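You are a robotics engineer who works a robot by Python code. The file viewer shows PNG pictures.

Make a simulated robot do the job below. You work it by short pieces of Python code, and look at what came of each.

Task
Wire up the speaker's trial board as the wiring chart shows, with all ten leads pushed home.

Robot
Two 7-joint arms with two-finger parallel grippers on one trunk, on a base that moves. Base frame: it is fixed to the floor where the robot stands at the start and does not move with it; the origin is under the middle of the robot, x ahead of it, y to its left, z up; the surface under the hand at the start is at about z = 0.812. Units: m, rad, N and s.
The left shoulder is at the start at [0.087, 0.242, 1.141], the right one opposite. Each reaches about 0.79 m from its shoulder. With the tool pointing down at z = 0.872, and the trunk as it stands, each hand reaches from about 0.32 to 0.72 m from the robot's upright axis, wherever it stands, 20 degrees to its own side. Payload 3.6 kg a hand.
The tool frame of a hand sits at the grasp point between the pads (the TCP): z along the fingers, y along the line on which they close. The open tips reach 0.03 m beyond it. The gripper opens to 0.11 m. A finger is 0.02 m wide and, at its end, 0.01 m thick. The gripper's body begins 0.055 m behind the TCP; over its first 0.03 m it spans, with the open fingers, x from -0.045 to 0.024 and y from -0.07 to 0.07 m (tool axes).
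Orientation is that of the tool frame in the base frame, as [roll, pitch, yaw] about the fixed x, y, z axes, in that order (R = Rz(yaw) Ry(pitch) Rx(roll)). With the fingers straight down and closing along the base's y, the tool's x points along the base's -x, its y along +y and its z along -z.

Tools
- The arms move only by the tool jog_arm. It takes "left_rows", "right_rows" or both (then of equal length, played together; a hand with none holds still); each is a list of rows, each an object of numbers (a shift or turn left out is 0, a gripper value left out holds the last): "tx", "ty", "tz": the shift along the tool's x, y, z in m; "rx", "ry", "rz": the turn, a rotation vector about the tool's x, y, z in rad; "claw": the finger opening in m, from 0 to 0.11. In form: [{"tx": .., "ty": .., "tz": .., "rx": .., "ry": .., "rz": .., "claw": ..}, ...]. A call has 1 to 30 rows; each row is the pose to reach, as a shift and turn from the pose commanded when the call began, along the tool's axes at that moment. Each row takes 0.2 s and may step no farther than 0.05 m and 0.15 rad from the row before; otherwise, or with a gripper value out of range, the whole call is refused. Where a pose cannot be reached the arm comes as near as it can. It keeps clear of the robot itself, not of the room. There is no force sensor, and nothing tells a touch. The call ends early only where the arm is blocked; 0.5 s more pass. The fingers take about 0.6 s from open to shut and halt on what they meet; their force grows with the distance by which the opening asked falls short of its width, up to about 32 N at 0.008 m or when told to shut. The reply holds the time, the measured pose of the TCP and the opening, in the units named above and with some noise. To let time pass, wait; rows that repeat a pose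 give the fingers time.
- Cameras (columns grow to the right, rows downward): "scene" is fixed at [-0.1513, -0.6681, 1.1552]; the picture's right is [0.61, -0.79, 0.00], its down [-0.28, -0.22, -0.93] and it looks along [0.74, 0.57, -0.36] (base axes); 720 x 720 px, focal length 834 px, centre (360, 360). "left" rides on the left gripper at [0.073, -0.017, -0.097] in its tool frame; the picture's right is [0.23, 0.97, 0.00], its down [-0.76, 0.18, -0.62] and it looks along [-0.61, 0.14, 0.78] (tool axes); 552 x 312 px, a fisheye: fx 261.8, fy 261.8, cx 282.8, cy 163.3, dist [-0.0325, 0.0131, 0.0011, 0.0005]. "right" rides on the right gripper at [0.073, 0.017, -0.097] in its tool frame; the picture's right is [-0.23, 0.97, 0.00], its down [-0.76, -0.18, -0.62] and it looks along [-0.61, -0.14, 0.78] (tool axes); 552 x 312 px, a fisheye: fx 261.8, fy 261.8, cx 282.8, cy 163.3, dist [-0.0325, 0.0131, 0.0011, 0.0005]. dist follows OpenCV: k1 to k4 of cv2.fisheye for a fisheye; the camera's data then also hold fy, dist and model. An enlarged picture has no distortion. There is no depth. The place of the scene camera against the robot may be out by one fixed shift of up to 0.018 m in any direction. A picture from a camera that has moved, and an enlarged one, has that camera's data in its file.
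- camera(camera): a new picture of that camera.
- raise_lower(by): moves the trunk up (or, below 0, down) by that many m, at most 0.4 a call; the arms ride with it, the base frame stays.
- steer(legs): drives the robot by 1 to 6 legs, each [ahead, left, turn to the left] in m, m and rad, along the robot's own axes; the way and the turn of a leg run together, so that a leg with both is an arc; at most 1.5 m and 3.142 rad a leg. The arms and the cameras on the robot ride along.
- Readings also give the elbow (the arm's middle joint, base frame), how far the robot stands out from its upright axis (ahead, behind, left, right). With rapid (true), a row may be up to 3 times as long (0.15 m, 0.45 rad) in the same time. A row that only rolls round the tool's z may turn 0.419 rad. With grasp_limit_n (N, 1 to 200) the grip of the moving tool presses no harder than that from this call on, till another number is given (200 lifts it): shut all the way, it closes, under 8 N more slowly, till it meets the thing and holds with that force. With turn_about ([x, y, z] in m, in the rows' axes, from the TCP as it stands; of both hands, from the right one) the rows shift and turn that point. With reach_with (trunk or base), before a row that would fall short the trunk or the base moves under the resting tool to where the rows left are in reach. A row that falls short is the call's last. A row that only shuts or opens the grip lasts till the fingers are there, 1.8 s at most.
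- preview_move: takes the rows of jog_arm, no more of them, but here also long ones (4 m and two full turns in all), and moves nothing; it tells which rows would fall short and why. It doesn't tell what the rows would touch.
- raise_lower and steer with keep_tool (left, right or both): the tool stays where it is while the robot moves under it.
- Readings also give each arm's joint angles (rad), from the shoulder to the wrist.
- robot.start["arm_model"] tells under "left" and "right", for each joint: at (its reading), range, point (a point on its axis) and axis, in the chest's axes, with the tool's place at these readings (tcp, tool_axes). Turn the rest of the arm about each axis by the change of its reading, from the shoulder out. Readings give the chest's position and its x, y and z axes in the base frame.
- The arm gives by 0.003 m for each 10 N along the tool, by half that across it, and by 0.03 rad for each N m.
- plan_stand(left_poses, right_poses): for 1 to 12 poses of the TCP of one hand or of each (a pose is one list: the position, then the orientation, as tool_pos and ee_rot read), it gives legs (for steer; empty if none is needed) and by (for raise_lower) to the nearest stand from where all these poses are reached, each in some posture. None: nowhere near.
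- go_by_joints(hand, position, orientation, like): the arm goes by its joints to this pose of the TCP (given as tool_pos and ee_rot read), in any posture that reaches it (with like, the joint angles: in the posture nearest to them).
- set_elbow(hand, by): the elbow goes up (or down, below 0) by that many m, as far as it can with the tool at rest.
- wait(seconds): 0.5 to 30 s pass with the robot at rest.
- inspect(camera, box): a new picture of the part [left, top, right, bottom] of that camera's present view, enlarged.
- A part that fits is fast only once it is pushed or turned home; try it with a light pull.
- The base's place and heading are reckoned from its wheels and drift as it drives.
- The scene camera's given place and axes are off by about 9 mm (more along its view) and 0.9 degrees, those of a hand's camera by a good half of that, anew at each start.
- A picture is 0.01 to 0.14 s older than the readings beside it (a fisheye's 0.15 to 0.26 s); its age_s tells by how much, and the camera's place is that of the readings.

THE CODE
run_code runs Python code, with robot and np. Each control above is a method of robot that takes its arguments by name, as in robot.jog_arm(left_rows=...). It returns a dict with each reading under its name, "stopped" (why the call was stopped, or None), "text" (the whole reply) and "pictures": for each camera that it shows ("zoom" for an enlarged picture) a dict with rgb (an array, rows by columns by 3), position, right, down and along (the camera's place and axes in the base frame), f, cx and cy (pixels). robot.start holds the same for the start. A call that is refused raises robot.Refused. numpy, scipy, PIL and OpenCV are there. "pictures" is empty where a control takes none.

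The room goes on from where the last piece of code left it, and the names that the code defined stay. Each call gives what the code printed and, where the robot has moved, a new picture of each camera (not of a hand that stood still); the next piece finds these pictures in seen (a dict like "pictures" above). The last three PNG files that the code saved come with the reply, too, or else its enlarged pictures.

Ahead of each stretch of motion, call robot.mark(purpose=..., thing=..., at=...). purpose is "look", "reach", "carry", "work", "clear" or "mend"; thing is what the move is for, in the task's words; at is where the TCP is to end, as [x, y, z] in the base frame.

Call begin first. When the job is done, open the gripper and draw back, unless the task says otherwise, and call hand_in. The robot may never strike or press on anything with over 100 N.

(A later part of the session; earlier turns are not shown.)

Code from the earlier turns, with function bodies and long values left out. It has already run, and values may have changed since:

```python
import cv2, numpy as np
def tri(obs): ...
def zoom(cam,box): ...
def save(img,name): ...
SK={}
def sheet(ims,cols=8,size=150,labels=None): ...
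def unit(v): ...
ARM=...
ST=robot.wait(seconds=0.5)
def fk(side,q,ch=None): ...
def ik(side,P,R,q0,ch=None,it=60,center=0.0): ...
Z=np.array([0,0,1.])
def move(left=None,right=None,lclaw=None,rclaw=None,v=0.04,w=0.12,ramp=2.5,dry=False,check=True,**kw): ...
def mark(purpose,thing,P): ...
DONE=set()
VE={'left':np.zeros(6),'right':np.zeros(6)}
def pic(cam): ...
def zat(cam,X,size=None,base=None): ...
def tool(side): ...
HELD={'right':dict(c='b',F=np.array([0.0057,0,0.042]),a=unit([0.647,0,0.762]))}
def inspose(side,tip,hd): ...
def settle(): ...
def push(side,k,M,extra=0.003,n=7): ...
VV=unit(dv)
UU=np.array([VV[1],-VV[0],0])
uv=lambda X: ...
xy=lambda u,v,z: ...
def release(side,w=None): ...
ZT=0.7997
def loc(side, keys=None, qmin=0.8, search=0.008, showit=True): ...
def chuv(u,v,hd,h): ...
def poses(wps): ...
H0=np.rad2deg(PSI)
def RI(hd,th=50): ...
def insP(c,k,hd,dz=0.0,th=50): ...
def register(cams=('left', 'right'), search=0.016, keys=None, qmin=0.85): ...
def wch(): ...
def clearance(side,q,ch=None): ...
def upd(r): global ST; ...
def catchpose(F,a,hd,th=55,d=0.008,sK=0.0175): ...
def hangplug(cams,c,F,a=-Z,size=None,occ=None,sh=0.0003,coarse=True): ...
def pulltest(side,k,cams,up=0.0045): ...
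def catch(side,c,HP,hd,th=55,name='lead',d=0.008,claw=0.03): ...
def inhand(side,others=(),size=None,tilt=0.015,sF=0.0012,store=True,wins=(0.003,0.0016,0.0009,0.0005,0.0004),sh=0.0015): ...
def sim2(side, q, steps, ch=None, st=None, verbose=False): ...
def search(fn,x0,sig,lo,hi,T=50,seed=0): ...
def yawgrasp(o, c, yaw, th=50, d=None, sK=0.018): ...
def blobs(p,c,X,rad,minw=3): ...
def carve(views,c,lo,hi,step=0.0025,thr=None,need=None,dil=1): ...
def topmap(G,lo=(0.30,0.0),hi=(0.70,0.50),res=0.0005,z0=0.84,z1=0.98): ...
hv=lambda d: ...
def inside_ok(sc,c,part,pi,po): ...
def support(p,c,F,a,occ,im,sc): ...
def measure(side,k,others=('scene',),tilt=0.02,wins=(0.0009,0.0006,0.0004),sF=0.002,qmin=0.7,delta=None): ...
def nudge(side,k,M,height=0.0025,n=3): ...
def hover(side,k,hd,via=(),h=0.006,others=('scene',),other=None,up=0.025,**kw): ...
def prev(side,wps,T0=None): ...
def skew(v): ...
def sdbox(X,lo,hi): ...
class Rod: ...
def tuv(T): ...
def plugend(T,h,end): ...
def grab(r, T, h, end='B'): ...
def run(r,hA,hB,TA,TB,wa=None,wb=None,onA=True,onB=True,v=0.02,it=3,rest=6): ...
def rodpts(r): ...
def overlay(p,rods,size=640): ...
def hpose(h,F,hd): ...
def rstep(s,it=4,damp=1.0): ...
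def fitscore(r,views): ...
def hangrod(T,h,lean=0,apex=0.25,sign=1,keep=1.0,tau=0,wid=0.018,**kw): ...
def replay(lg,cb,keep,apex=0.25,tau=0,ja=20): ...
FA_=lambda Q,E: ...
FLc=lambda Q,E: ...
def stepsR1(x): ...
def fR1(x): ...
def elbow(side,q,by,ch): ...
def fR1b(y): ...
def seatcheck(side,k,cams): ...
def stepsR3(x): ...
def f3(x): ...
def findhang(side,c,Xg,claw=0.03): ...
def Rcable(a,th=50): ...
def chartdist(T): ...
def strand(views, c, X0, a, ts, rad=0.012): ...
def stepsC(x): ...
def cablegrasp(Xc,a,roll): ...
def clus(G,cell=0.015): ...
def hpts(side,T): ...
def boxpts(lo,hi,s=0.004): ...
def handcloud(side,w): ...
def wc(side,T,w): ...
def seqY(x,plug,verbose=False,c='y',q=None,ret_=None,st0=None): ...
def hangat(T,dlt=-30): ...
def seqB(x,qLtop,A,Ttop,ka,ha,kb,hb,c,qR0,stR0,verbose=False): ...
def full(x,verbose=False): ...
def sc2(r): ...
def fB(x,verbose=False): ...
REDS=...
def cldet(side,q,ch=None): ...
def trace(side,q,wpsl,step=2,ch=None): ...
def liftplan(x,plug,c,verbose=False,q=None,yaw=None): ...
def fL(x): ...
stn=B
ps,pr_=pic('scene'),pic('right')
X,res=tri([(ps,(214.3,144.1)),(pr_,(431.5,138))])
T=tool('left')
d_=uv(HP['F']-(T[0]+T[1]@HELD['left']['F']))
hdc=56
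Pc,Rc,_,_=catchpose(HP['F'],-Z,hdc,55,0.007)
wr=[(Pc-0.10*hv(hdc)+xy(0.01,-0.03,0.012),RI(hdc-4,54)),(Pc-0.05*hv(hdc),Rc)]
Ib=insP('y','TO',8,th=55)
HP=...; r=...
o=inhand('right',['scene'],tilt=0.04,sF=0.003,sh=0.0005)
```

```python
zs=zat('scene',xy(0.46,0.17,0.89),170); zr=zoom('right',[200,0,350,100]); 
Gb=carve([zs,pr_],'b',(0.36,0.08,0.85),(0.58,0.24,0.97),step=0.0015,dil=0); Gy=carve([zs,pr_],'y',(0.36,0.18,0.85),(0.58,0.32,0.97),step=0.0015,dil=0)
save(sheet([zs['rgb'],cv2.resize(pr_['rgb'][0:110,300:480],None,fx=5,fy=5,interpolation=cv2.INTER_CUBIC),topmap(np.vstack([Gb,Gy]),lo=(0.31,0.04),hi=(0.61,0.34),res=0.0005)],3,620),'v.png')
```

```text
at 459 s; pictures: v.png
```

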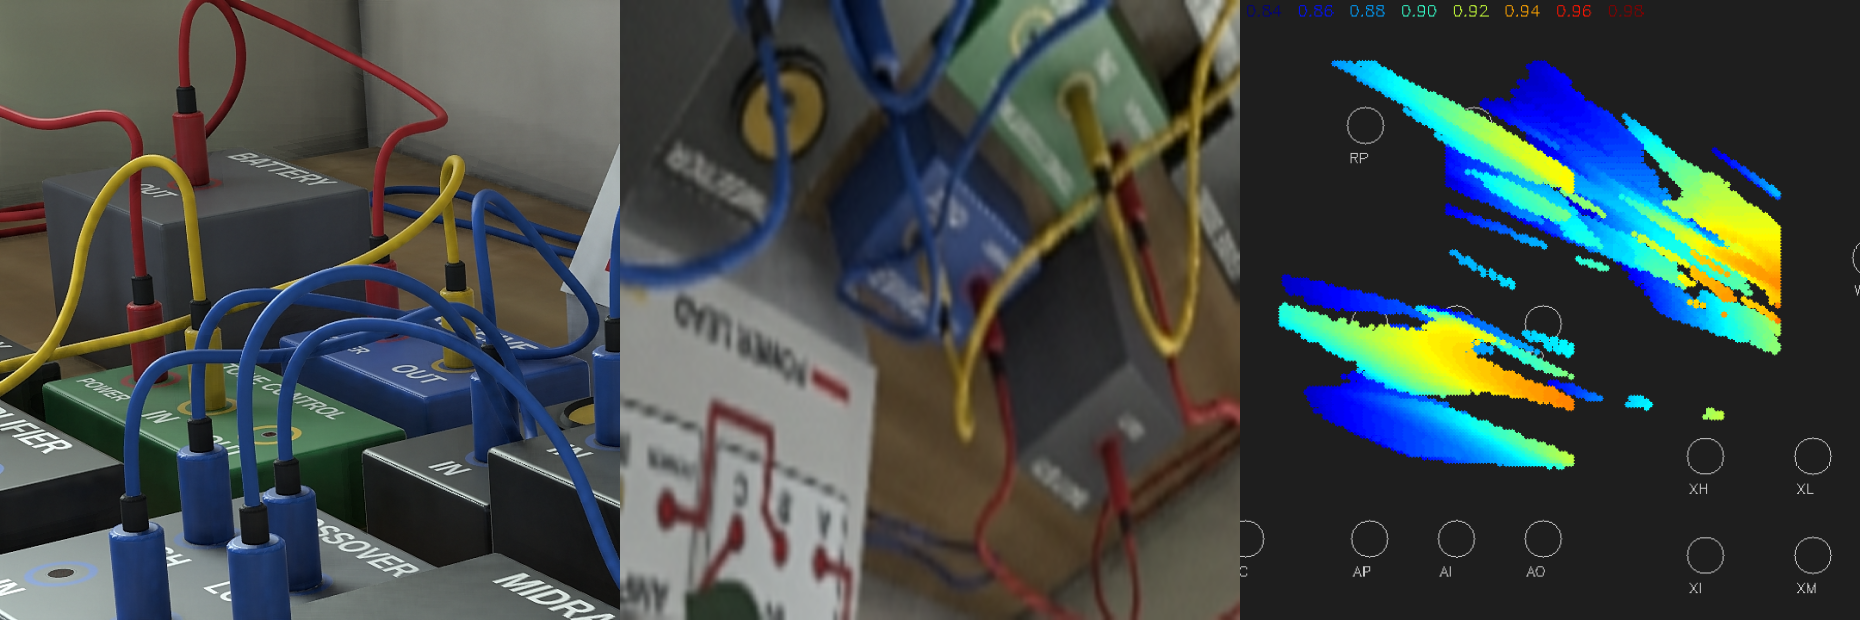

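```python
VE['right']*=0; VE['left']*=0
hold=[(xy(0.47,0.35,1.30),RI(-30)),(xy(0.45,0.42,1.08),RI(-25))]
M=hover('right','TO',2,via=[(xy(0.46,0.195,1.02),RI(20,55)),(xy(0.438,0.192,0.97),RI(3,55))],other=hold,h=0.005,up=0.03)
```

```text
go     err 0.0000 mg 0.28 cl 9.000 q2 0.18 [ 0.69 -0.12 -1.27  1.25  0.54 -1.8   2.  ] tcp [0.434 0.193 0.899] elb [ 0.28 -0.09  1.08]
  go     err 0.0000 mg 0.60 cl 0.062 q2 1.13 [ 1.01  1.13 -1.1   1.84  1.58 -0.99  0.24] tcp [0.45 0.42 1.08] elb [0.07 0.56 1.24]
left P [0.5274 0.3186 1.0803] z [ 0.5115 -0.3857 -0.7679] grip 0.0104 q [1.014, 1.124, -1.103, 1.843, 1.583, -0.995, 0.246] elb [0.1711, 0.5445, 1.241]
   err mm [ 1.1373 -0.7287  0.2958] rot mrad [ 1.5866  2.4025 -4.0207]
right P [0.463  0.1014 0.8991] z [ 0.5465 -0.091  -0.8325] grip 0.0105 q [0.679, -0.112, -1.258, 1.274, 0.541, -1.806, 1.998] elb [0.2501, -0.1431, 1.0755]
   err mm [-1.4841  1.1219 -0.0927] rot mrad [3.8038 3.6023 0.9513]
loc ['TO'] [-0.4 -1.  -0.3 -0.6  0.3 -0.2] res [0.01]
right ring q 0.94 off [0.1  0.02 0.  ]
scene ring q 0.23 off [ 0.31 -0.17  0.  ]
along the ray: 0.0 mm [32, 39, 55, 91, 102, 114, 92, 73, 99, 172, 191, 151, 85, 53, 56, 62, 69, 85, 104, 122, 123]
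tip - socket mm [-1.99  0.27  4.05] axis [-0.0384 -0.0053 -0.9992] in tool [ 0.0041 -0.0003  0.0411] [ 0.5841 -0.0138  0.8116] was [ 0.0043 -0.0004  0.0404] ['45/0.03/-0.07', '64/0.05/-0.08'] [-0.05  0.01 -0.08]
at 463 s; pictures: scene, right, left, meas.png
```

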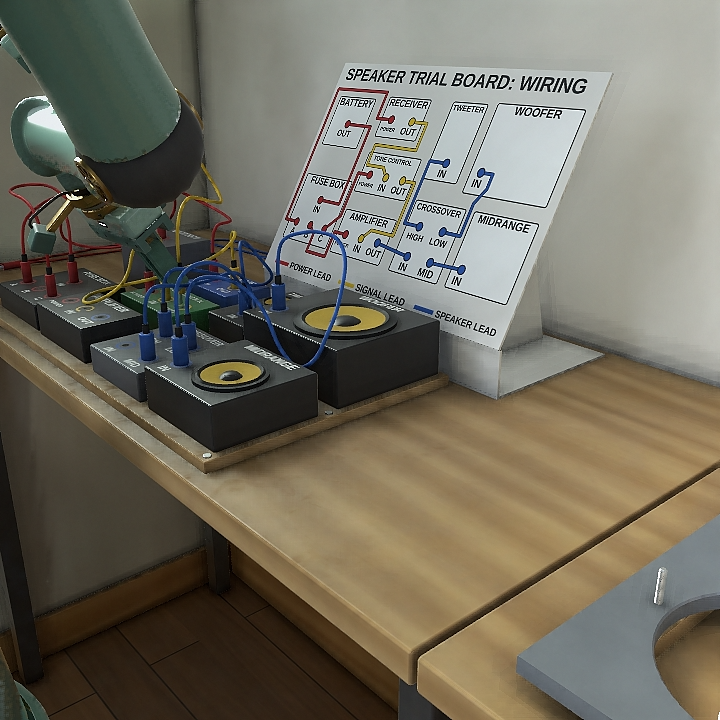

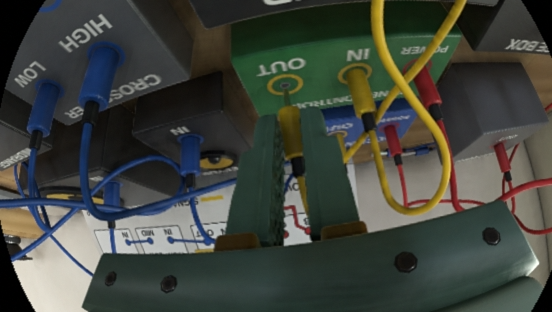

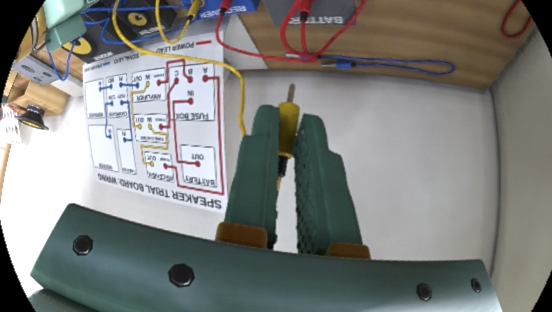

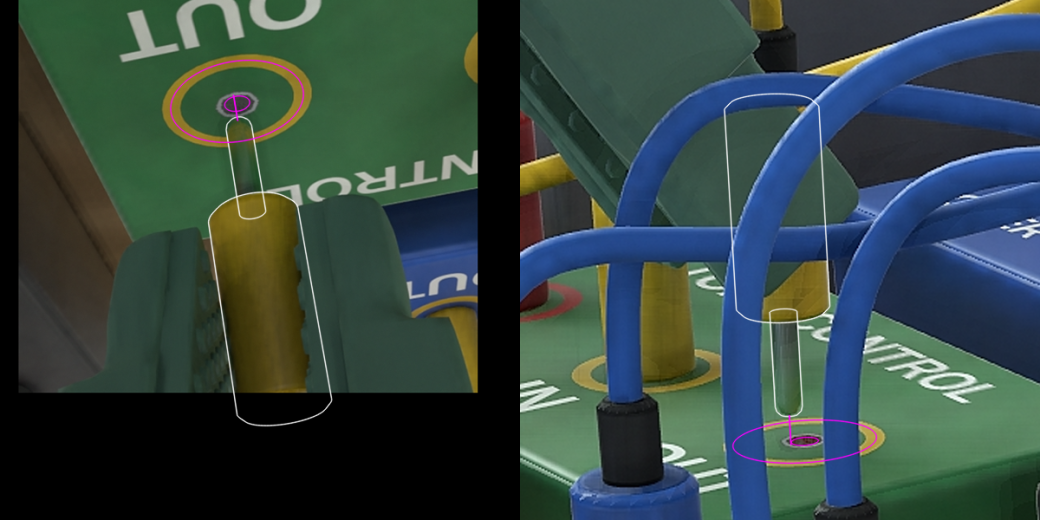

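```python
r=push('right','TO',M,extra=0.0052,n=6)
seatcheck('right','TO',['scene'])
```

```text
asked [  0.0709  -0.5378 -23.9797] reading moved [ -0.6   0.4 -18.7] grip 0.0105
TO scene F - socket [ 0.01 -0.01 -0.05] ['5/0.06/-0.00']
at 465 s; pictures: scene, right, seat.png
```

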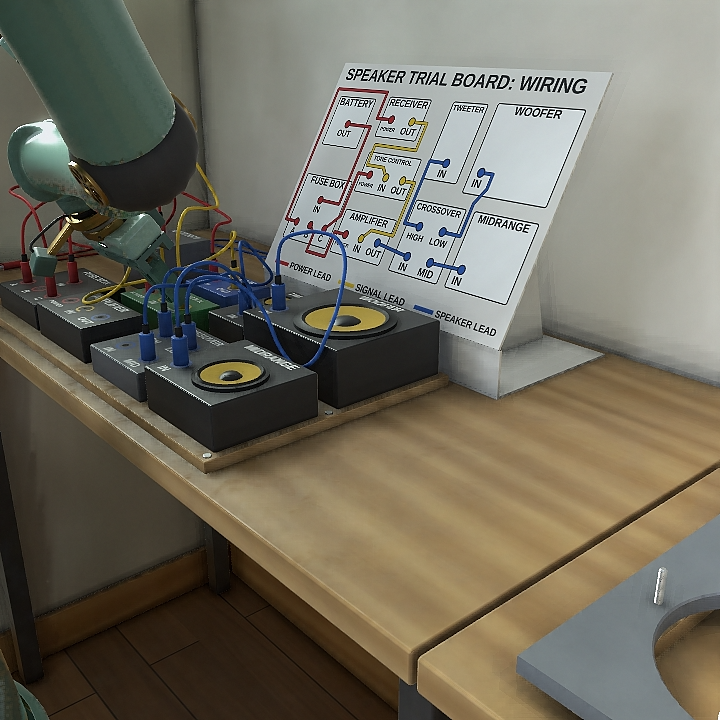

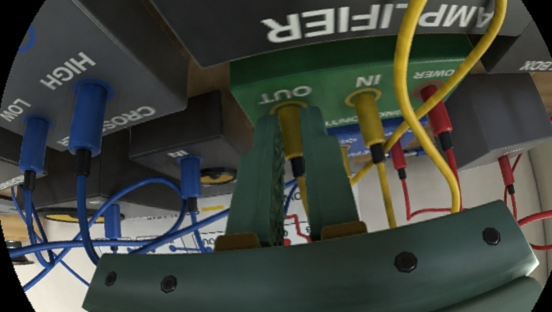

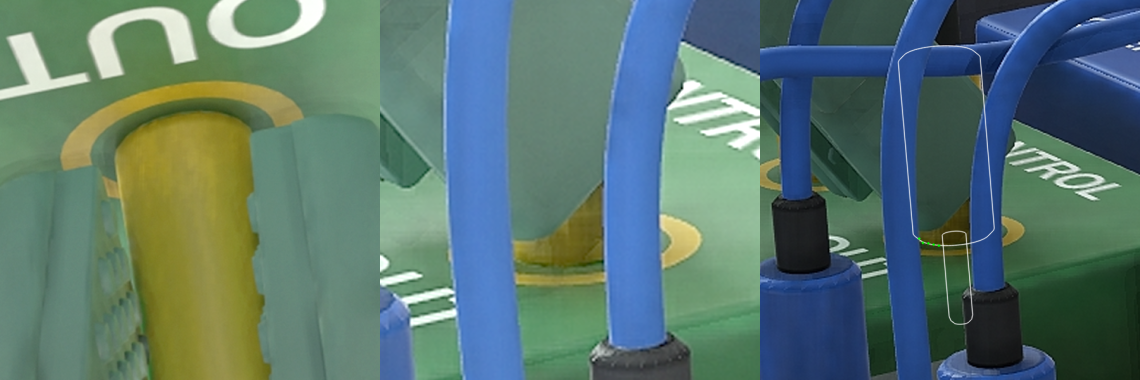

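```python
pulltest('right','TO',['right','scene'],up=0.0062); print(ST['right_tool_pos'])
Ph,Rh=inspose('left',SK['AI']+[0,0,0.005],H0-5); print(uv(Ph))
T=tool('right'); wr=[(T[0]-0.04*T[1][:,2],T[1]),(xy(0.41,0.17,1.0),RI(8,55)),(xy(0.42,0.02,1.06),RI(45,55))]
a=sim2('right',ST['right_joint angles'],[('go',wr)],st=stn,verbose=True)
for hd in (-20,-10,0,10):
    Ph,Rh=inspose('left',SK['AI']+[0,0,0.005],H0+hd); wl=[(xy(0.40,0.36,1.06),RI(hd-10)),(xy(0.335,0.26,1.0),Rh),(Ph+[0,0,0.03],Rh),(Ph-[0,0,0.02],Rh)]
    b=sim2('left',ST['left_joint angles'],[('go',wl)],st=stn,verbose=True); print(prev('left',wl))
```

```text
reading moved [-0.8  0.1  0.3]
[0.4592, 0.1122, 0.8808]
[0.3266 0.2377 0.9087]
  go     err 0.0000 mg 0.20 cl 9.000 q2 0.63 [ 0.64  0.63 -0.91  2.31  1.14 -1.85  1.24] tcp [0.42 0.02 1.06] elb [ 0.3  -0.32  1.11]
  go     err 0.0000 mg 0.20 cl 0.058 q2 1.17 [ 0.46  0.85 -1.28  2.05  0.37 -0.97  1.11] tcp [0.328 0.243 0.889] elb [0.04 0.5  1.12]
left hand would fall short: row 18, 19, 20, 21, 22, 23, 24, 25, 26, 27, 28 (row 18: the arm would meet the other arm; short by 0.003 m and 0.0 rad; another posture of the
  go     err 0.0000 mg 0.17 cl 0.058 q2 1.16 [ 0.48  0.8  -1.34  2.07  0.3  -1.16  1.41] tcp [0.327 0.24  0.889] elb [0.05 0.49 1.11]
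left hand would fall short: row 18, 19, 20, 21, 22, 23, 24, 25, 26, 27, 28 (row 18: the arm would meet the other arm; short by 0.012 m and 0.017 rad; another posture of t
  go     err 0.0001 mg 0.15 cl 0.059 q2 1.15 [ 0.51  0.74 -1.41  2.07  0.29 -1.37  1.68] tcp [0.326 0.236 0.889] elb [0.06 0.48 1.1 ]
left hand would fall short: row 17, 18, 19, 20, 21, 22, 23, 24, 25, 26, 27, 28 (row 17: the arm would meet the other arm; short by 0.01 m and 0.017 rad; another posture o
  go     err 0.0001 mg 0.16 cl 0.060 q2 1.14 [ 0.55  0.67 -1.47  2.05  0.34 -1.59  1.94] tcp [0.327 0.232 0.889] elb [0.08 0.46 1.09]
left hand would fall short: row 17, 18, 19, 20, 21, 22, 23, 24, 25, 26, 27, 28 (row 17: the arm would meet the other arm; short by 0.007 m and 0.017 rad; another posture
at 467 s; pictures: scene, seat.png
```

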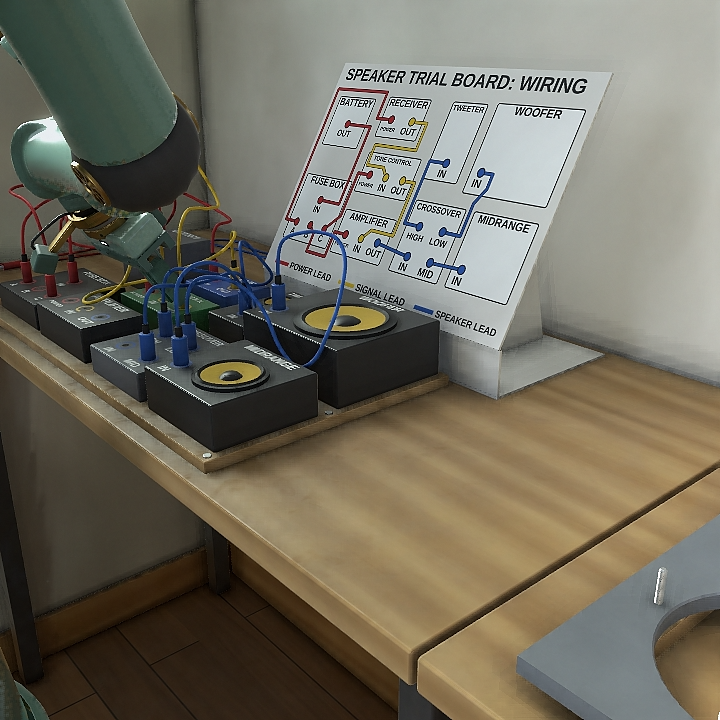

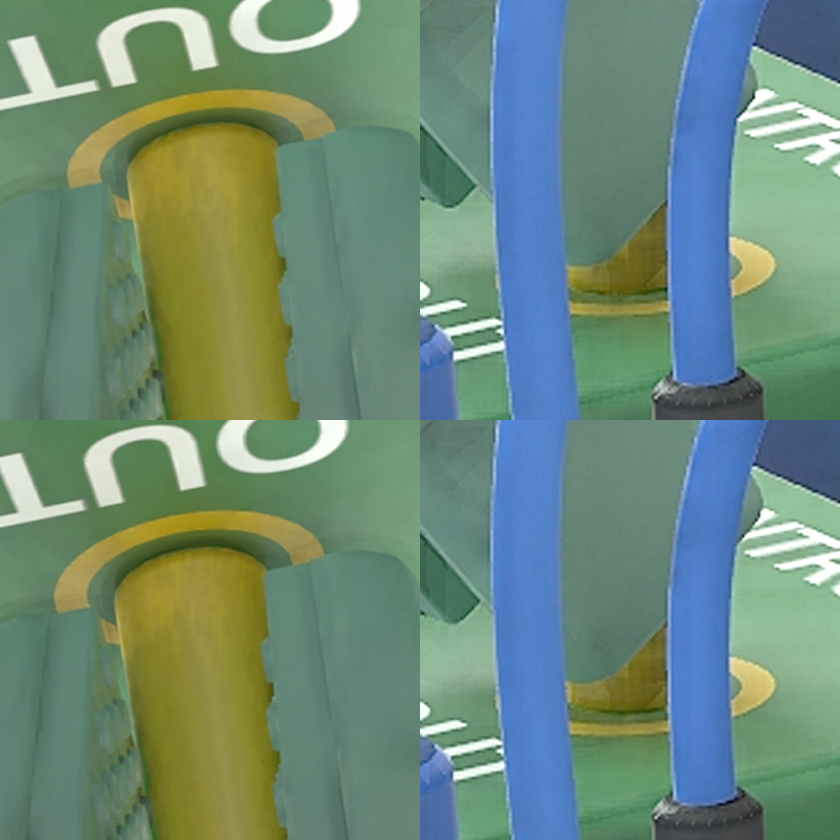

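```python
DONE.add('TO')
wr=[(T[0]-0.04*T[1][:,2],T[1]),(xy(0.41,0.175,0.99),RI(6,55)),(xy(0.43,0.07,1.07),RI(30,53)),(xy(0.455,-0.04,1.08),RI(42,50))]
wl=[(xy(0.42,0.40,1.075),RI(-22)),(xy(0.36,0.31,1.03),RI(-12))]
a=sim2('right',ST['right_joint angles'],[('go',wr)],st=stn,verbose=True)
mark('clear','yellow lead, tone control end',wr[-1][0]); release('right'); VE['right']*=0; VE['left']*=0
mark('carry','yellow lead, amplifier end',wl[-1][0])
r=move(left=wl,right=wr,rclaw=([0,0.3,0.7,1],[0.021,0.021,0.03,0.03]),v=0.035,ramp=(2.5,3))
for hd in (-15,-5):
    Ph,Rh=inspose('left',SK['AI']+[0,0,0.005],H0+hd); print(prev('left',[(xy(0.33,0.25,0.98),Rh),(Ph+[0,0,0.03],Rh),(Ph-[0,0,0.025],Rh)]))
```

```text
go     err 0.0000 mg 0.16 cl 9.000 q2 0.83 [ 0.54  0.83 -0.71  2.35  1.13 -1.64  1.07] tcp [ 0.455 -0.04   1.08 ] elb [ 0.28 -0.38  1.13]
right grip 0.0216
left P [0.4153 0.229  1.0311] z [ 0.5891 -0.2618 -0.7644] grip 0.0104 q [0.742, 1.08, -1.157, 2.335, 0.857, -1.241, 1.215] elb [0.152, 0.5372, 1.194]
   err mm [-0.4035 -1.0468  1.0702] rot mrad [-4.347  -0.8006  1.0696]
right P [ 0.4357 -0.1327  1.0799] z [ 0.5556  0.3248 -0.7654] grip 0.0296 q [0.538, 0.838, -0.716, 2.367, 1.133, -1.63, 1.08] elb [0.2036, -0.4252, 1.134]
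   err mm [-1.5154 -0.7006 -0.101 ] rot mrad [ 3.6353  0.9214 -2.8252]
every row is in reach
every row is in reach
at 471 s; pictures: scene, right, left
```

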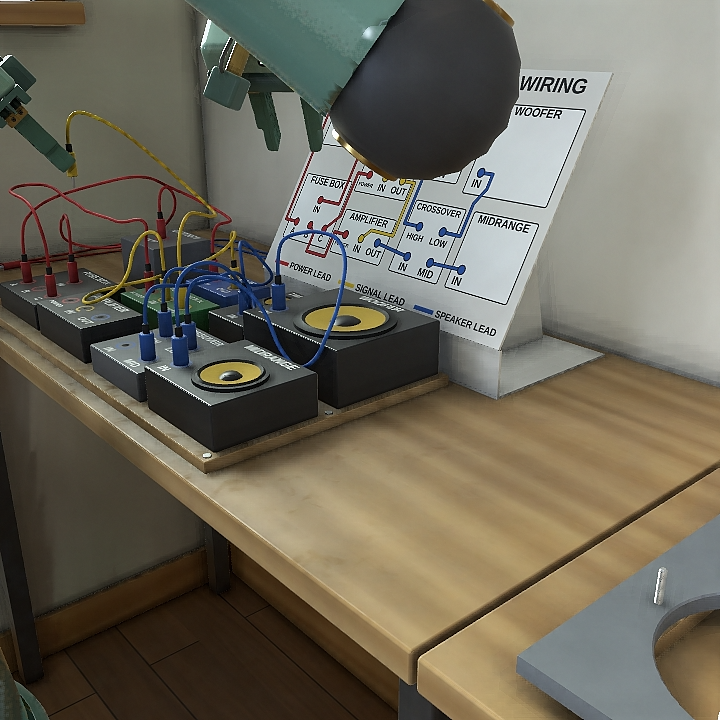

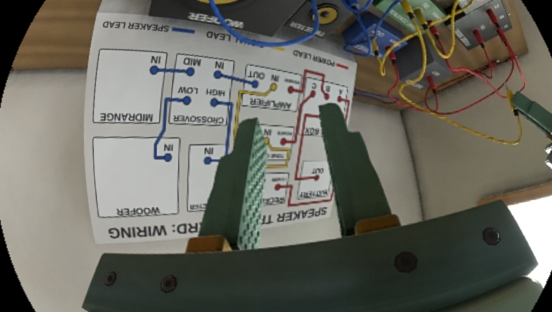

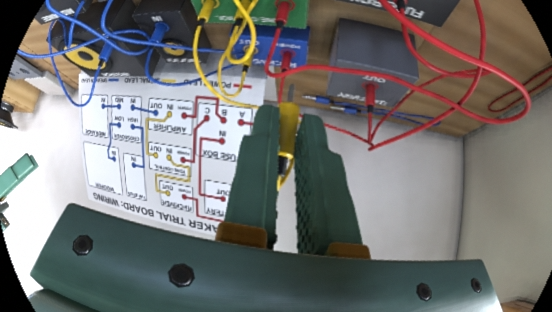

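```python
Ph,Rh=inspose('left',SK['AI']+[0,0,0.005],H0-8)
M=hover('left','AI',-8,via=[(xy(0.33,0.262,0.985),Rh)],h=0.005,up=0.028,others=('scene','right'))
```

```text
go     err 0.0000 mg 0.16 cl 0.069 q2 1.08 [ 0.48  0.81 -1.31  2.14  0.35 -1.26  1.44] tcp [0.327 0.239 0.909] elb [0.05 0.49 1.11]
left P [0.3673 0.1678 0.9063] z [ 0.6042 -0.2136 -0.7676] grip 0.0104 q [0.476, 0.805, -1.311, 2.142, 0.347, -1.272, 1.45] elb [0.1435, 0.4803, 1.1082]
   err mm [-1.3349  0.6388 -2.3765] rot mrad [ 1.8197 -0.4472  3.0088]
loc ['FB', 'AP', 'AI', 'AO', 'XI'] [ 1.5 -0.2  1.9 -1.5 -0.8  2.1] res [0.01 0.01 0.01 0.01 0.01]
loc ['AO'] [-0.2 -0.3 -0.4 -2.   0.2  0.7] res [0.]
left ring q 0.95 off [-0.06  0.    0.  ]
scene ring q 0.91 off [0.04 0.   0.  ]
right not in view
along the ray: 0.8 mm [65, 80, 106, 80, 46, 41, 47, 50, 82, 149, 262, 351, 386, 253, 135, 83, 83, 70, 65, 78, 89]
tip - socket mm [0.84 1.05 4.52] axis [ 0.0022 -0.0033 -1.    ] in tool [ 0.0057 -0.0001  0.0414] [ 0.6393 -0.003   0.769 ] was [ 0.0054 -0.0005  0.0417] ['50/0.05/-0.04', '84/0.04/-0.06'] [-0.03 -0.   -0.06]
at 474 s; pictures: scene, left, meas.png
```

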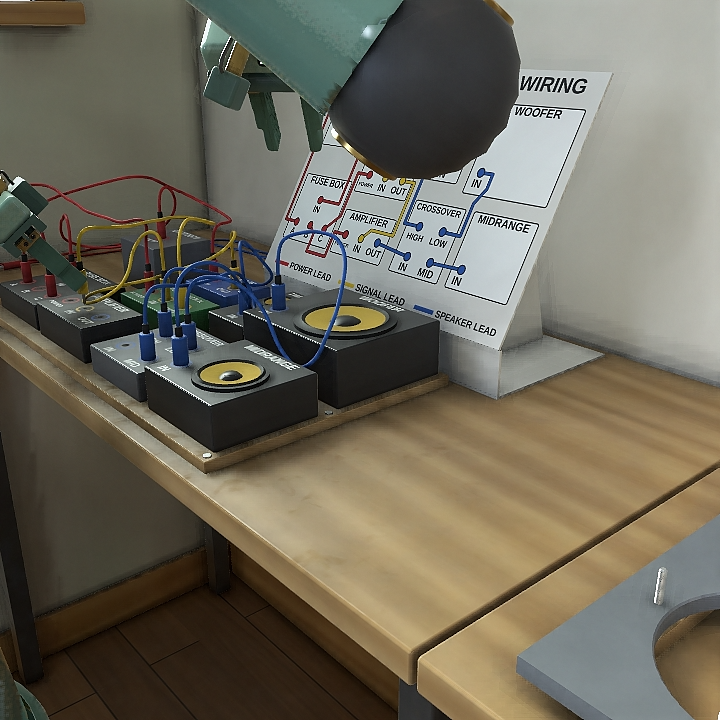

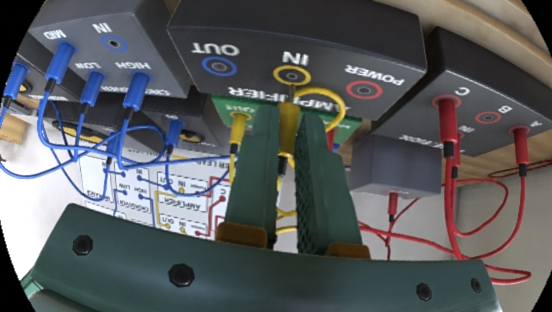

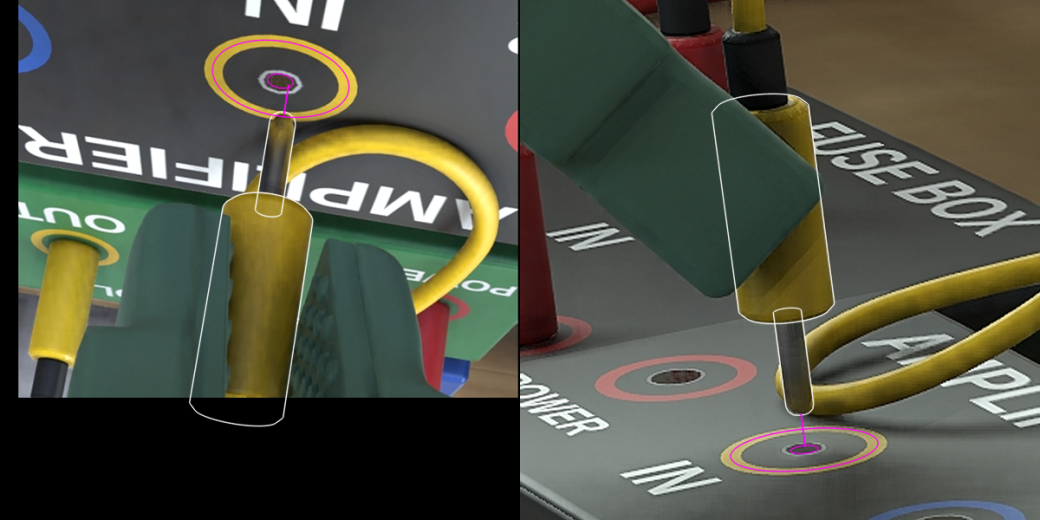

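```python
r=push('left','AI',M,extra=0.0052,n=6)
seatcheck('left','AI',['scene'])
```

```text
asked [ -0.7289  -1.2097 -23.6507] reading moved [ -2.   -2.3 -20.4] grip 0.0104
AI scene F - socket [-0.1   0.07 -0.1 ] ['36/0.05/-0.06']
at 477 s; pictures: scene, left, seat.png
```

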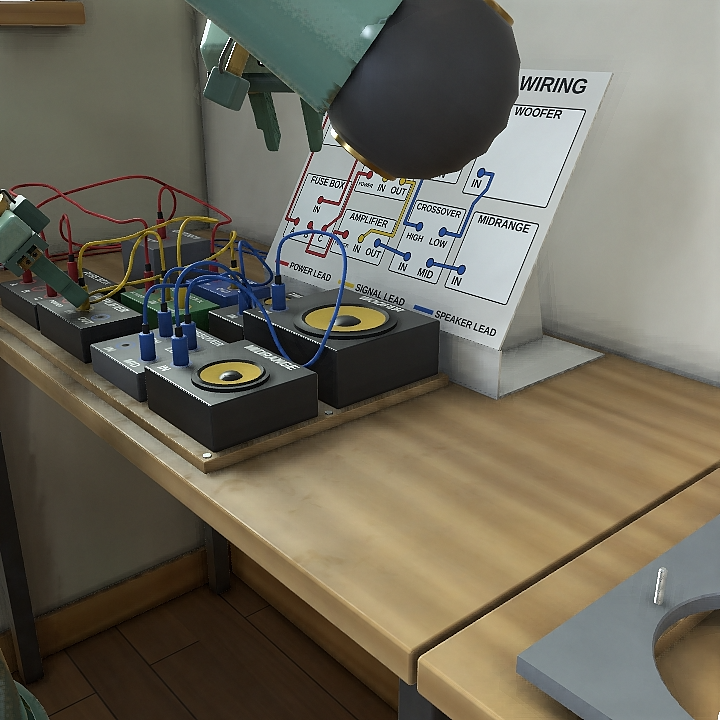

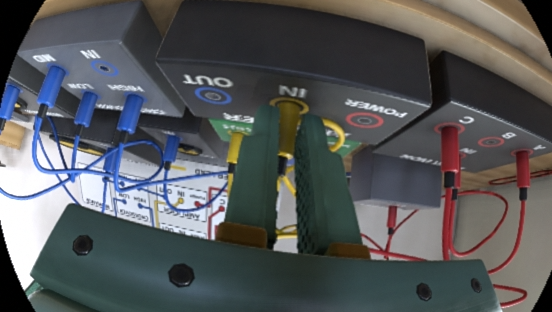

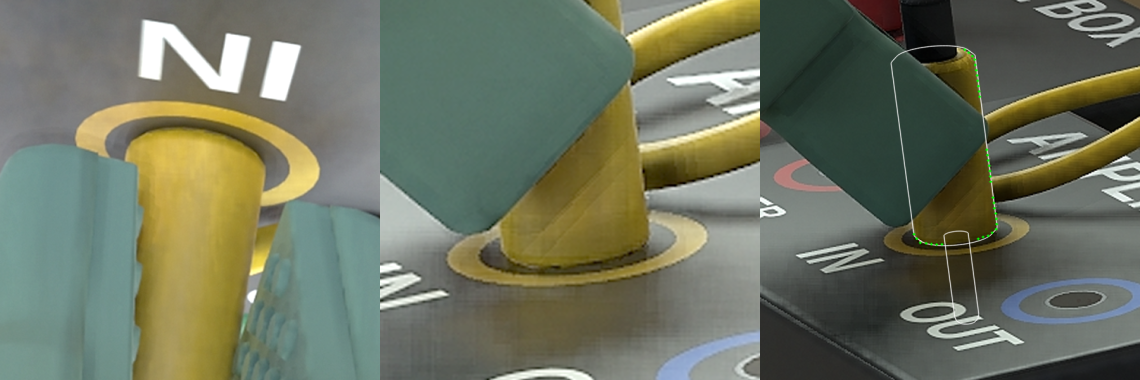

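```python
pulltest('left','AI',['left','scene'],up=0.0058); print(ST['left_tool_pos'])
T=tool('left'); qL=np.array(ST['left_joint angles']); qR=np.array(ST['right_joint angles']); ret=[(T[0]-0.04*T[1][:,2],T[1]),(xy(0.305,0.245,1.0),T[1])]
R4i=dict(F=xy(0.397,0.680,ZT+0.006),a=xy(-1,0,0))
def planR(x,plug=R4i,c='r',verbose=False):
    A=tuple(x[:4]); (Pg,Rg),_=yawgrasp(plug,c,x[4]); h0=stn[3]
    W0=(xy(x[5],x[6],1.06+h0-A[3]),RI(x[7],x[8])); W1=(xy(x[9],x[10],1.04),RI(x[11],x[12]))
    L1=[(Pg+xy(0.012,-0.003,0.04),Rg),(Pg+xy(x[13],x[14],0.10),Rg),(xy(x[15],x[16],1.03),RI(x[17],x[18]))]
    L2=[(xy(x[19],x[20],1.27),RI(x[21],x[22])),(xy(x[23],x[24],1.44),RI(x[25])),(xy(0.58,0.25,1.46),RI(-45))]
    st=[('go',ret+[W0]),('base',A[:3]+(h0,)),('trunk',A[3]),('go',[W1,(Pg+xy(x[26],x[27],0.12),Rg),(Pg+[0,0,0.035],Rg)]),('go',[(Pg,Rg)]),('go',L1),('trunk',0.19),('go',L2)]
    r=sim2('left',qL,st,st=stn,verbose=verbose); d=9
    for T_ in poses([L1[-1]]+L2):
        if T_[0][2]<1.40: d=min(d,np.linalg.norm(REDS-uv(hangat(T_,-15))[:2],axis=1).min())
    r['d']=d; return r,st
x0=[0.098,0.11,-8,0.10,-16, 0.42,0.36,5,58, 0.55,0.47,-27,117, 0.04,-0.02, 0.53,0.575,-28,120, 0.612,0.59,-17,95, 0.617,0.52,-12, 0.04,-0.07]
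lo=[0.05,0.0,-25,0.03,-18, 0.36,0.25,-30,48, 0.45,0.35,-35,60, 0.0,-0.06, 0.42,0.56,-45,60, 0.45,0.5,-45,50, 0.45,0.45,-50, 0.0,-0.08]
hi=[0.098,0.14,15,0.18,-13, 0.5,0.48,30,90, 0.62,0.55,30,125, 0.11,0, 0.58,0.62,20,125, 0.64,0.62,20,100, 0.66,0.62,15, 0.12,0]
sig=[.01,.015,4,.02,1.5, .03,.03,8,8, .03,.03,8,10, .02,.015, .03,.02,8,10, .03,.02,8,10, .03,.02,8, .02,.015]
r,_=planR(x0,verbose=True)
```

```text
reading moved [ 0.4 -0.1  0.3]
[0.3646, 0.1765, 0.8896]
  go     err 0.0002 mg 0.06 cl 0.078 q2 0.96 [ 1.06  0.94 -0.97  2.16  1.5  -1.82  1.46] tcp [0.42 0.36 1.14] elb [0.12 0.54 1.23]
  base   err 0.0000 mg 9.00 cl 0.068 q2 0.00 [ 1.06  0.94 -0.97  2.16  1.5  -1.82  1.46] tcp [0.602 0.273 1.143] elb [0.39 0.55 1.23]
  trunk  err 0.0000 mg 0.30 cl 0.063 q2 0.97 [ 1.09  0.97 -0.95  2.22  1.51 -1.84  1.5 ] tcp [0.602 0.273 1.063] elb [0.39 0.56 1.15]
  go     err 0.0000 mg 0.10 cl 0.013 q2 1.23 [ 0.8   1.18 -1.21  1.07  2.17 -2.37  0.63] tcp [0.431 0.675 0.863] elb [0.33 0.6  1.14]
  go     err 0.0000 mg 0.49 cl 0.021 q2 1.18 [ 0.76  1.08 -1.19  0.92  2.05 -2.27  0.51] tcp [0.431 0.675 0.828] elb [0.34 0.59 1.11]
  go     err 0.0000 mg 0.09 cl 0.005 q2 1.29 [ 1.35  1.29 -1.31  1.56  2.64 -2.77  1.11] tcp [0.53  0.575 1.03 ] elb [0.34 0.62 1.21]
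  trunk  err 0.0000 mg 0.08 cl 0.009 q2 1.28 [ 1.32  1.24 -1.33  1.48  2.64 -2.78  1.1 ] tcp [0.53  0.575 1.12 ] elb [0.34 0.61 1.3 ]
  go     err 0.0000 mg 0.04 cl 0.050 q2 1.24 [ 1.74  0.77 -0.75  1.79  2.39 -2.24  1.2 ] tcp [0.58 0.25 1.46] elb [0.43 0.51 1.38]
at 478 s; pictures: scene, seat.png
```

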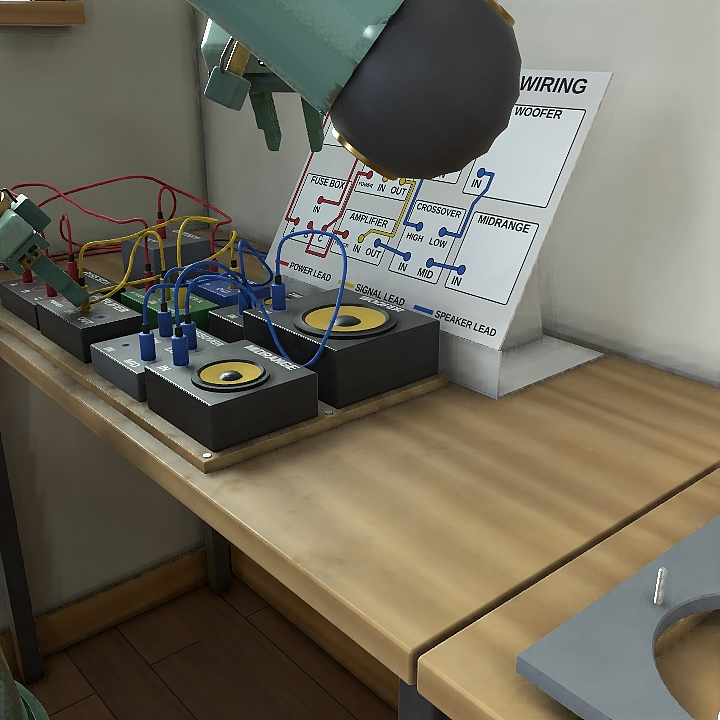

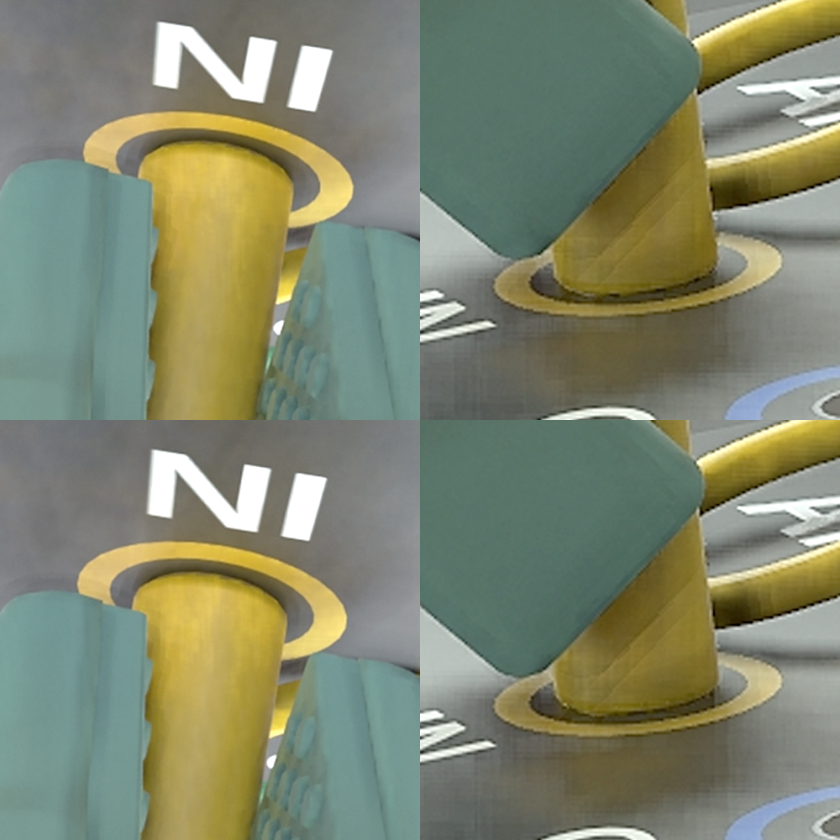

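```python
DONE.add('AI')
print(ARM['left']['rng'].T)
```

```text
[[-1.1519 -0.4014 -2.5656  0.0349 -2.8623 -2.8623 -3.002 ]
 [ 2.9671  2.5656  2.5656  2.5133  2.8623  2.8623  3.002 ]]
at 478 s; pictures: none, as the robot has not moved
```

```python
def elbowstep(side,q,by,ch):
    q=np.array(q,float); P,R,pts,_=fk(side,q,ch); z1=pts[3][2]+by
    for i in range(25):
        p,Rq,pts,axs=fk(side,q,ch); dz=z1-pts[3][2]
        if abs(dz)<0.002: break
        J=np.vstack([np.cross(axs,p-pts).T,0.3*axs.T]); n=np.linalg.svd(J)[2][-1]; g=(np.cross(axs[:3],pts[3]-pts[:3])[:,2]*n[:3]).sum()
        if abs(g)<0.02: break
        q,_=ik(side,P,R,q+n*np.clip(dz/g,-0.15,0.15),ch)
    return q
def sim3(side,q,steps,st,verbose=False):
    out=dict(q=np.array(q,float),mg=9,cl=9,q2=0,err=0); ch=wch() if st is stn else chuv(*st); CLs=[]
    for kind,x in steps:
        if kind=='elbow':
            out['q']=elbowstep(side,out['q'],x,ch)
            if verbose: print('  elbow',np.round(out['q'],2))
            continue
        r=sim2(side,out['q'],[(kind,x)],ch=ch,st=st,verbose=verbose); CLs.append(r['cl'])
        out=dict(q=r['q'],mg=min(out['mg'],r['mg']),cl=min(out['cl'],r['cl']),q2=max(out['q2'],r['q2']),err=max(out['err'],r['err']))
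        if kind in('base','keepbase'): st=tuple(x); ch=chuv(*st)
        elif kind in('trunk','keep'): st=tuple(st[:3])+(x,); ch=chuv(*st)
        if out['err']>0.02 and not verbose: break
    out['cls']=CLs; return out
def clarm(side,q,ch=None):
    # as clearance, but the rail's corners count 12 mm more, since the hand's place is measured on the spot
    p,R,pts,_=fk(side,q,ch or wch()); t=np.linspace(0,1,8)[:,None]
    S=np.vstack([pts[3]+(pts[5]-pts[3])*t,[pts[5]+R[:,2]*0.05]]+[[p+R@[x,y,z]] for x in(-0.04,0.02) for y in(-0.065,0.065) for z in(-0.055,-0.11)]+[[p+R@[0.085,0,-0.115]]])
    rad=np.r_[0.065,0.055,0.05,0.045,0.045,0.045,0.055,0.06,0.04,np.zeros(8),0.025]; U=np.c_[S@UU,S@VV,S[:,2]]
    sill=np.sqrt(np.maximum(U[:,0]-0.60,0)**2+np.maximum(0.685-U[:,1],0)**2+np.maximum(np.abs(U[:,2]-1.185)-0.022,0)**2)
    return (np.minimum(np.minimum(0.75-U[:,1],0.82-U[:,0])+np.r_[np.zeros(9),np.full(8,0.016),0],sill)-rad).min()
clearance0=clearance; clearance=clarm
def planR(x,plug=R4i,c='r',verbose=False):
    A=tuple(x[:4]); (Pg,Rg),_=yawgrasp(plug,c,x[4]); h0=stn[3]
    W0=(xy(x[5],x[6],1.06+h0-A[3]),RI(x[7],x[8])); W1=(xy(x[9],x[10],1.04),RI(x[11],x[12]))
    L1=[(Pg+xy(0.012,-0.003,0.04),Rg),(Pg+xy(x[13],x[14],0.10),Rg),(xy(x[15],x[16],x[29]),RI(x[17],x[18]))]
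    L2=[(xy(x[19],x[20],1.27),RI(x[21],x[22])),(xy(x[23],x[24],1.44),RI(x[25])),(xy(0.58,0.25,1.46),RI(-45))]
    st=[('go',ret+[W0]),('elbow',x[28]),('base',A[:3]+(h0,)),('trunk',A[3]),('go',[W1,(Pg+xy(x[26],x[27],0.12),Rg),(Pg+[0,0,0.035],Rg)]),('go',[(Pg,Rg)]),('go',L1),('trunk',x[30]),('go',L2)]
    r=sim3('left',qL,st,stn,verbose=verbose); d=9
    for T_ in poses([L1[-1]]+L2):
        if T_[0][2]<1.42: d=min(d,np.linalg.norm(REDS-uv(hangat(T_,-15))[:2],axis=1).min())
    r['d']=d; return r,st
x0=[0.098,0.08,-6,0.10,-16, 0.42,0.38,0,58, 0.55,0.47,-27,117, 0.04,-0.02, 0.53,0.575,-28,120, 0.612,0.59,-17,95, 0.617,0.52,-12, 0.04,-0.07, 0.09,1.0,0.2]
lo=lo[:28]+[0,0.95,0.18]; hi=hi[:28]+[0.14,1.05,0.26]; sig=sig[:28]+[0.03,0.02,0.02]
def fR(x):
    r,_=planR(x); return min(r['mg'],0.3)+8*min(r['cl']-0.04,0)-20*r['err']-0.5*max(r['q2']-1.45,0)+3*min(r['d']-0.07,0)+2*np.mean(np.minimum(np.array(r['cls'])-0.04,0))
xR=search(fR,x0,sig,lo,hi,T=150); r,stR=planR(xR,verbose=True); print(r['d'])
```

```text
runs 399 score 0.100 [0.096, 0.129, -10.376, 0.18, -18.0, 0.5, 0.256, -15.67, 79.965, 0.605, 0.509, -19.911, 115.315, 0.029, -0.057, 0.525, 0.585, -21.766, 120.61, 0.638, 0.576, 6.88, 94.607, 0.66, 0.465, 15.0, 0.12, -0.075, 0.14, 1.05, 0.219]
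  go     err 0.0002 mg 0.11 cl 0.109 q2 0.89 [ 1.19  0.43 -1.16  1.5   1.71 -1.94  1.07] tcp [0.5   0.256 1.06 ] elb [0.24 0.43 1.21]
  elbow [ 1.76  0.42 -2.01  1.5   1.97 -1.23  0.91]
  base   err 0.0000 mg 9.00 cl 0.134 q2 0.00 [ 1.76  0.42 -2.01  1.5   1.97 -1.23  0.91] tcp [0.638 0.144 1.063] elb [0.49 0.41 1.35]
  trunk  err 0.0000 mg 0.56 cl 0.134 q2 0.42 [ 1.76  0.42 -2.01  1.5   1.97 -1.23  0.91] tcp [0.638 0.144 1.063] elb [0.49 0.41 1.35]
  go     err 0.0001 mg 0.20 cl 0.039 q2 0.90 [ 1.13  0.9  -2.33  0.74  2.49 -1.7   0.17] tcp [0.43  0.674 0.863] elb [0.4  0.56 1.21]
  go     err 0.0001 mg 0.24 cl 0.039 q2 0.90 [ 0.91  0.72 -2.25  0.34  2.6  -1.74  0.02] tcp [0.43  0.674 0.829] elb [0.39 0.51 1.15]
  go     err 0.0001 mg 0.16 cl 0.039 q2 1.19 [ 1.93  1.19 -2.37  1.46  2.39 -1.98  0.63] tcp [0.525 0.585 1.05 ] elb [0.36 0.61 1.34]
  trunk  err 0.0000 mg 0.20 cl 0.046 q2 1.19 [ 1.91  1.18 -2.37  1.45  2.4  -1.97  0.62] tcp [0.525 0.585 1.089] elb [0.36 0.61 1.38]
  go     err 0.0002 mg 0.20 cl 0.041 q2 1.19 [ 2.45  0.97 -1.81  1.89  2.34 -1.42  0.76] tcp [0.58 0.25 1.46] elb [0.36 0.57 1.51]
0.10281464765384539
at 478 s; pictures: none, as the robot has not moved
```

```python
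q_after={}
def planR2(x,plug=R4i,c='r',verbose=False,q=None):
    r,st=None,None
    A=tuple(x[:4]); (Pg,Rg),_=yawgrasp(plug,c,x[4]); h0=stn[3]
    W0=(xy(0.45,0.30,1.07+h0-A[3]),RI(-5,62)); W1=(xy(x[9],x[10],1.04),RI(x[11],x[12]))
    L1=[(Pg+xy(0.012,-0.003,0.04),Rg),(Pg+xy(x[13],x[14],0.10),Rg),(xy(x[15],x[16],x[29]),RI(x[17],x[18]))]
    L2=[(xy(x[19],x[20],1.27),RI(x[21],x[22])),(xy(x[23],x[24],1.44),RI(x[25])),(xy(0.60,0.22,1.46),RI(-50))]
    st=[('go',ret+[W0]),('elbow',x[28]),('base',A[:3]+(h0,)),('trunk',A[3]),('go',[W1,(Pg+xy(x[26],x[27],0.12),Rg),(Pg+[0,0,0.035],Rg)]),('go',[(Pg,Rg)]),('go',L1),('trunk',x[30]),('go',L2)]
    q0=sim3('left',qL,st[:2],stn)['q']; r1=sim3('left',q0,st[2:6],stn,verbose=verbose); r=sim3('left',r1['q'],st[6:],A,verbose=verbose)
    for k,f in(('mg',min),('cl',min),('q2',max),('err',max)): r[k]=f(r[k],r1[k])
    r['cls']+=r1['cls']; r['q4']=r1['q'][3]; d=9
    for T_ in poses([L1[-1]]+L2):
        if T_[0][2]<1.42: d=min(d,np.linalg.norm(REDS-uv(hangat(T_,-15))[:2],axis=1).min())
    r['d']=d; return r,st
def fR(x):
    r,_=planR2(x); return min(r['mg'],0.3)+8*min(r['cl']-0.038,0)-20*r['err']-0.5*max(r['q2']-1.45,0)+3*min(r['d']-0.07,0)+2*np.mean(np.minimum(np.array(r['cls'])-0.038,0))+0.6*min(r['q4']-0.58,0)
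sig[5:9]=[0,0,0,0]; x0=xR.copy(); x0[3]=0.16; x0[28]=0.11; x0[30]=0.22; lo[30]=hi[30]=0.22; lo[4]=-17; x0[4]=-17
xR=search(fR,x0,sig,lo,hi,T=170,seed=2); r,stR=planR2(xR,verbose=True); print(r['d'],r['q4'])
```

```text
runs 634 score 0.299 [0.098, 0.132, -16.252, 0.164, -17.0, 0.5, 0.256, -15.67, 79.965, 0.59, 0.538, -35.0, 102.247, 0.081, -0.04, 0.571, 0.56, -14.113, 123.738, 0.64, 0.515, 16.812, 95.276, 0.578, 0.471, 15.0, 0.114, -0.08, 0.115, 0.95, 0.22]
  base   err 0.0000 mg 9.00 cl 0.163 q2 0.00 [ 1.61  0.81 -1.77  2.    1.41 -1.29  1.38] tcp [0.617 0.154 1.089] elb [0.49 0.48 1.31]
  trunk  err 0.0000 mg 0.50 cl 0.155 q2 0.81 [ 1.61  0.81 -1.77  2.01  1.41 -1.29  1.39] tcp [0.617 0.154 1.073] elb [0.49 0.48 1.3 ]
  go     err 0.0000 mg 0.38 cl 0.038 q2 1.38 [ 1.07  1.15 -2.12  0.96  2.34 -1.71  0.28] tcp [0.43  0.674 0.863] elb [0.4  0.58 1.21]
  go     err 0.0000 mg 0.44 cl 0.038 q2 1.15 [ 0.94  1.02 -2.1   0.75  2.41 -1.66  0.17] tcp [0.43  0.674 0.828] elb [0.41 0.56 1.18]
  go     err 0.0000 mg 0.40 cl 0.038 q2 1.12 [ 1.46  1.12 -2.05  1.13  2.4  -1.89  0.61] tcp [0.571 0.56  0.95 ] elb [0.43 0.57 1.27]
  trunk  err 0.0000 mg 0.45 cl 0.073 q2 1.11 [ 1.43  1.09 -2.06  1.1   2.42 -1.89  0.59] tcp [0.571 0.56  1.006] elb [0.43 0.56 1.32]
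  go     err 0.0000 mg 0.36 cl 0.053 q2 1.44 [ 2.2   1.02 -1.5   1.88  2.31 -1.62  0.85] tcp [0.6  0.22 1.46] elb [0.42 0.55 1.47]
0.07379349749768958 0.7488763906136652
at 478 s; pictures: none, as the robot has not moved
```

```python
print({k:v for k,v in ST.items() if k not in('pictures','text') and 'joint' not in k})
for h,u in((0.18,0.098),(0.18,0.088),(0.165,0.088)):
    x=xR.copy(); x[3]=h; x[0]=u; r,st=planR2(x); print(h,u,{k:np.round(v,3) for k,v in r.items() if k!='q'})
```

```text
{'stopped': None, 't': 477.5, 'left_tool_pos': [0.3646, 0.1765, 0.8896], 'left_ee_rot': [3.135, 0.694, 2.81], 'left_grip_width': 0.0104, 'left_elbow': [0.1426, 0.4735, 1.1071], 'right_tool_pos': [0.4366, -0.1224, 1.0793], 'right_ee_rot': [3.138, 0.698, -2.603], 'right_grip_width': 0.0296, 'right_elbow': [0.2012, -0.428, 1.1346], 'trunk travel left (down, up)': [-0.435, 0.328], 'robot x, y, heading': [0.0153, 0.0234, 0.047], 'stands out': [0.447, 0.317, 0.51, 0.536], 'chest position': [0.0376, 0.0272, 1.3215], 'chest axes': [[0.9975, 0.0456, -0.0543], [-0.0457, 0.999, 0.0002], [0.0542, 0.0023, 0.9985]]}
0.18 0.098 {'mg': np.float64(0.365), 'cl': np.float64(0.038), 'q2': np.float64(1.438), 'err': np.float64(0.0), 'cls': array([0.038, 0.083, 0.053, 0.161, 0.161, 0.038, 0.038]), 'q4': np.float64(0.593), 'd': np.float64(0.074)}
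0.18 0.088 {'mg': np.float64(0.341), 'cl': np.float64(0.038), 'q2': np.float64(1.418), 'err': np.float64(0.0), 'cls': array([0.038, 0.087, 0.055, 0.161, 0.161, 0.038, 0.038]), 'q4': np.float64(0.473), 'd': np.float64(0.074)}
0.165 0.088 {'mg': np.float64(0.353), 'cl': np.float64(0.038), 'q2': np.float64(1.418), 'err': np.float64(0.0), 'cls': array([0.038, 0.08 , 0.055, 0.163, 0.155, 0.038, 0.038]), 'q4': np.float64(0.657), 'd': np.float64(0.074)}
at 478 s; pictures: none, as the robot has not moved
```

```python
xR[3]=0.18; xR[0]=0.094; r,stR=planR2(xR); wl=stR[0][1]; print(prev('left',wl))
mark('clear','yellow lead, amplifier end',wl[-1][0]); release('left'); VE['left']*=0
r=move(left=wl,lclaw=([0,0.3,0.7,1],[0.021,0.021,0.028,0.028]),v=0.035,ramp=(2.5,3))
if r:
    mark('reach','last red power lead',stR[5][1][0][0]); r=upd(robot.set_elbow(hand='left',by=0.115)); print(r['stopped'],ST['left_joint angles'],ST['left_elbow'])
    print(np.round(sim3('left',qL,stR[:2],stn)['q'],2))
```

```text
every row is in reach
left grip 0.0213
left P [0.5031 0.1992 1.0679] z [ 0.4464 -0.135  -0.8846] grip 0.0284 q [0.997, 0.731, -1.061, 1.983, 1.37, -1.73, 1.274] elb [0.2477, 0.4652, 1.1836]
   err mm [ 1.3847 -2.6733 -2.1229] rot mrad [ 2.4573  2.9579 -3.6664]
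None [1.548, 0.798, -1.756, 1.983, 1.358, -1.278, 1.377] [0.272, 0.4837, 1.2998]
[ 1.57  0.8  -1.79  1.99  1.36 -1.26  1.39]
at 482 s; pictures: scene, left
```

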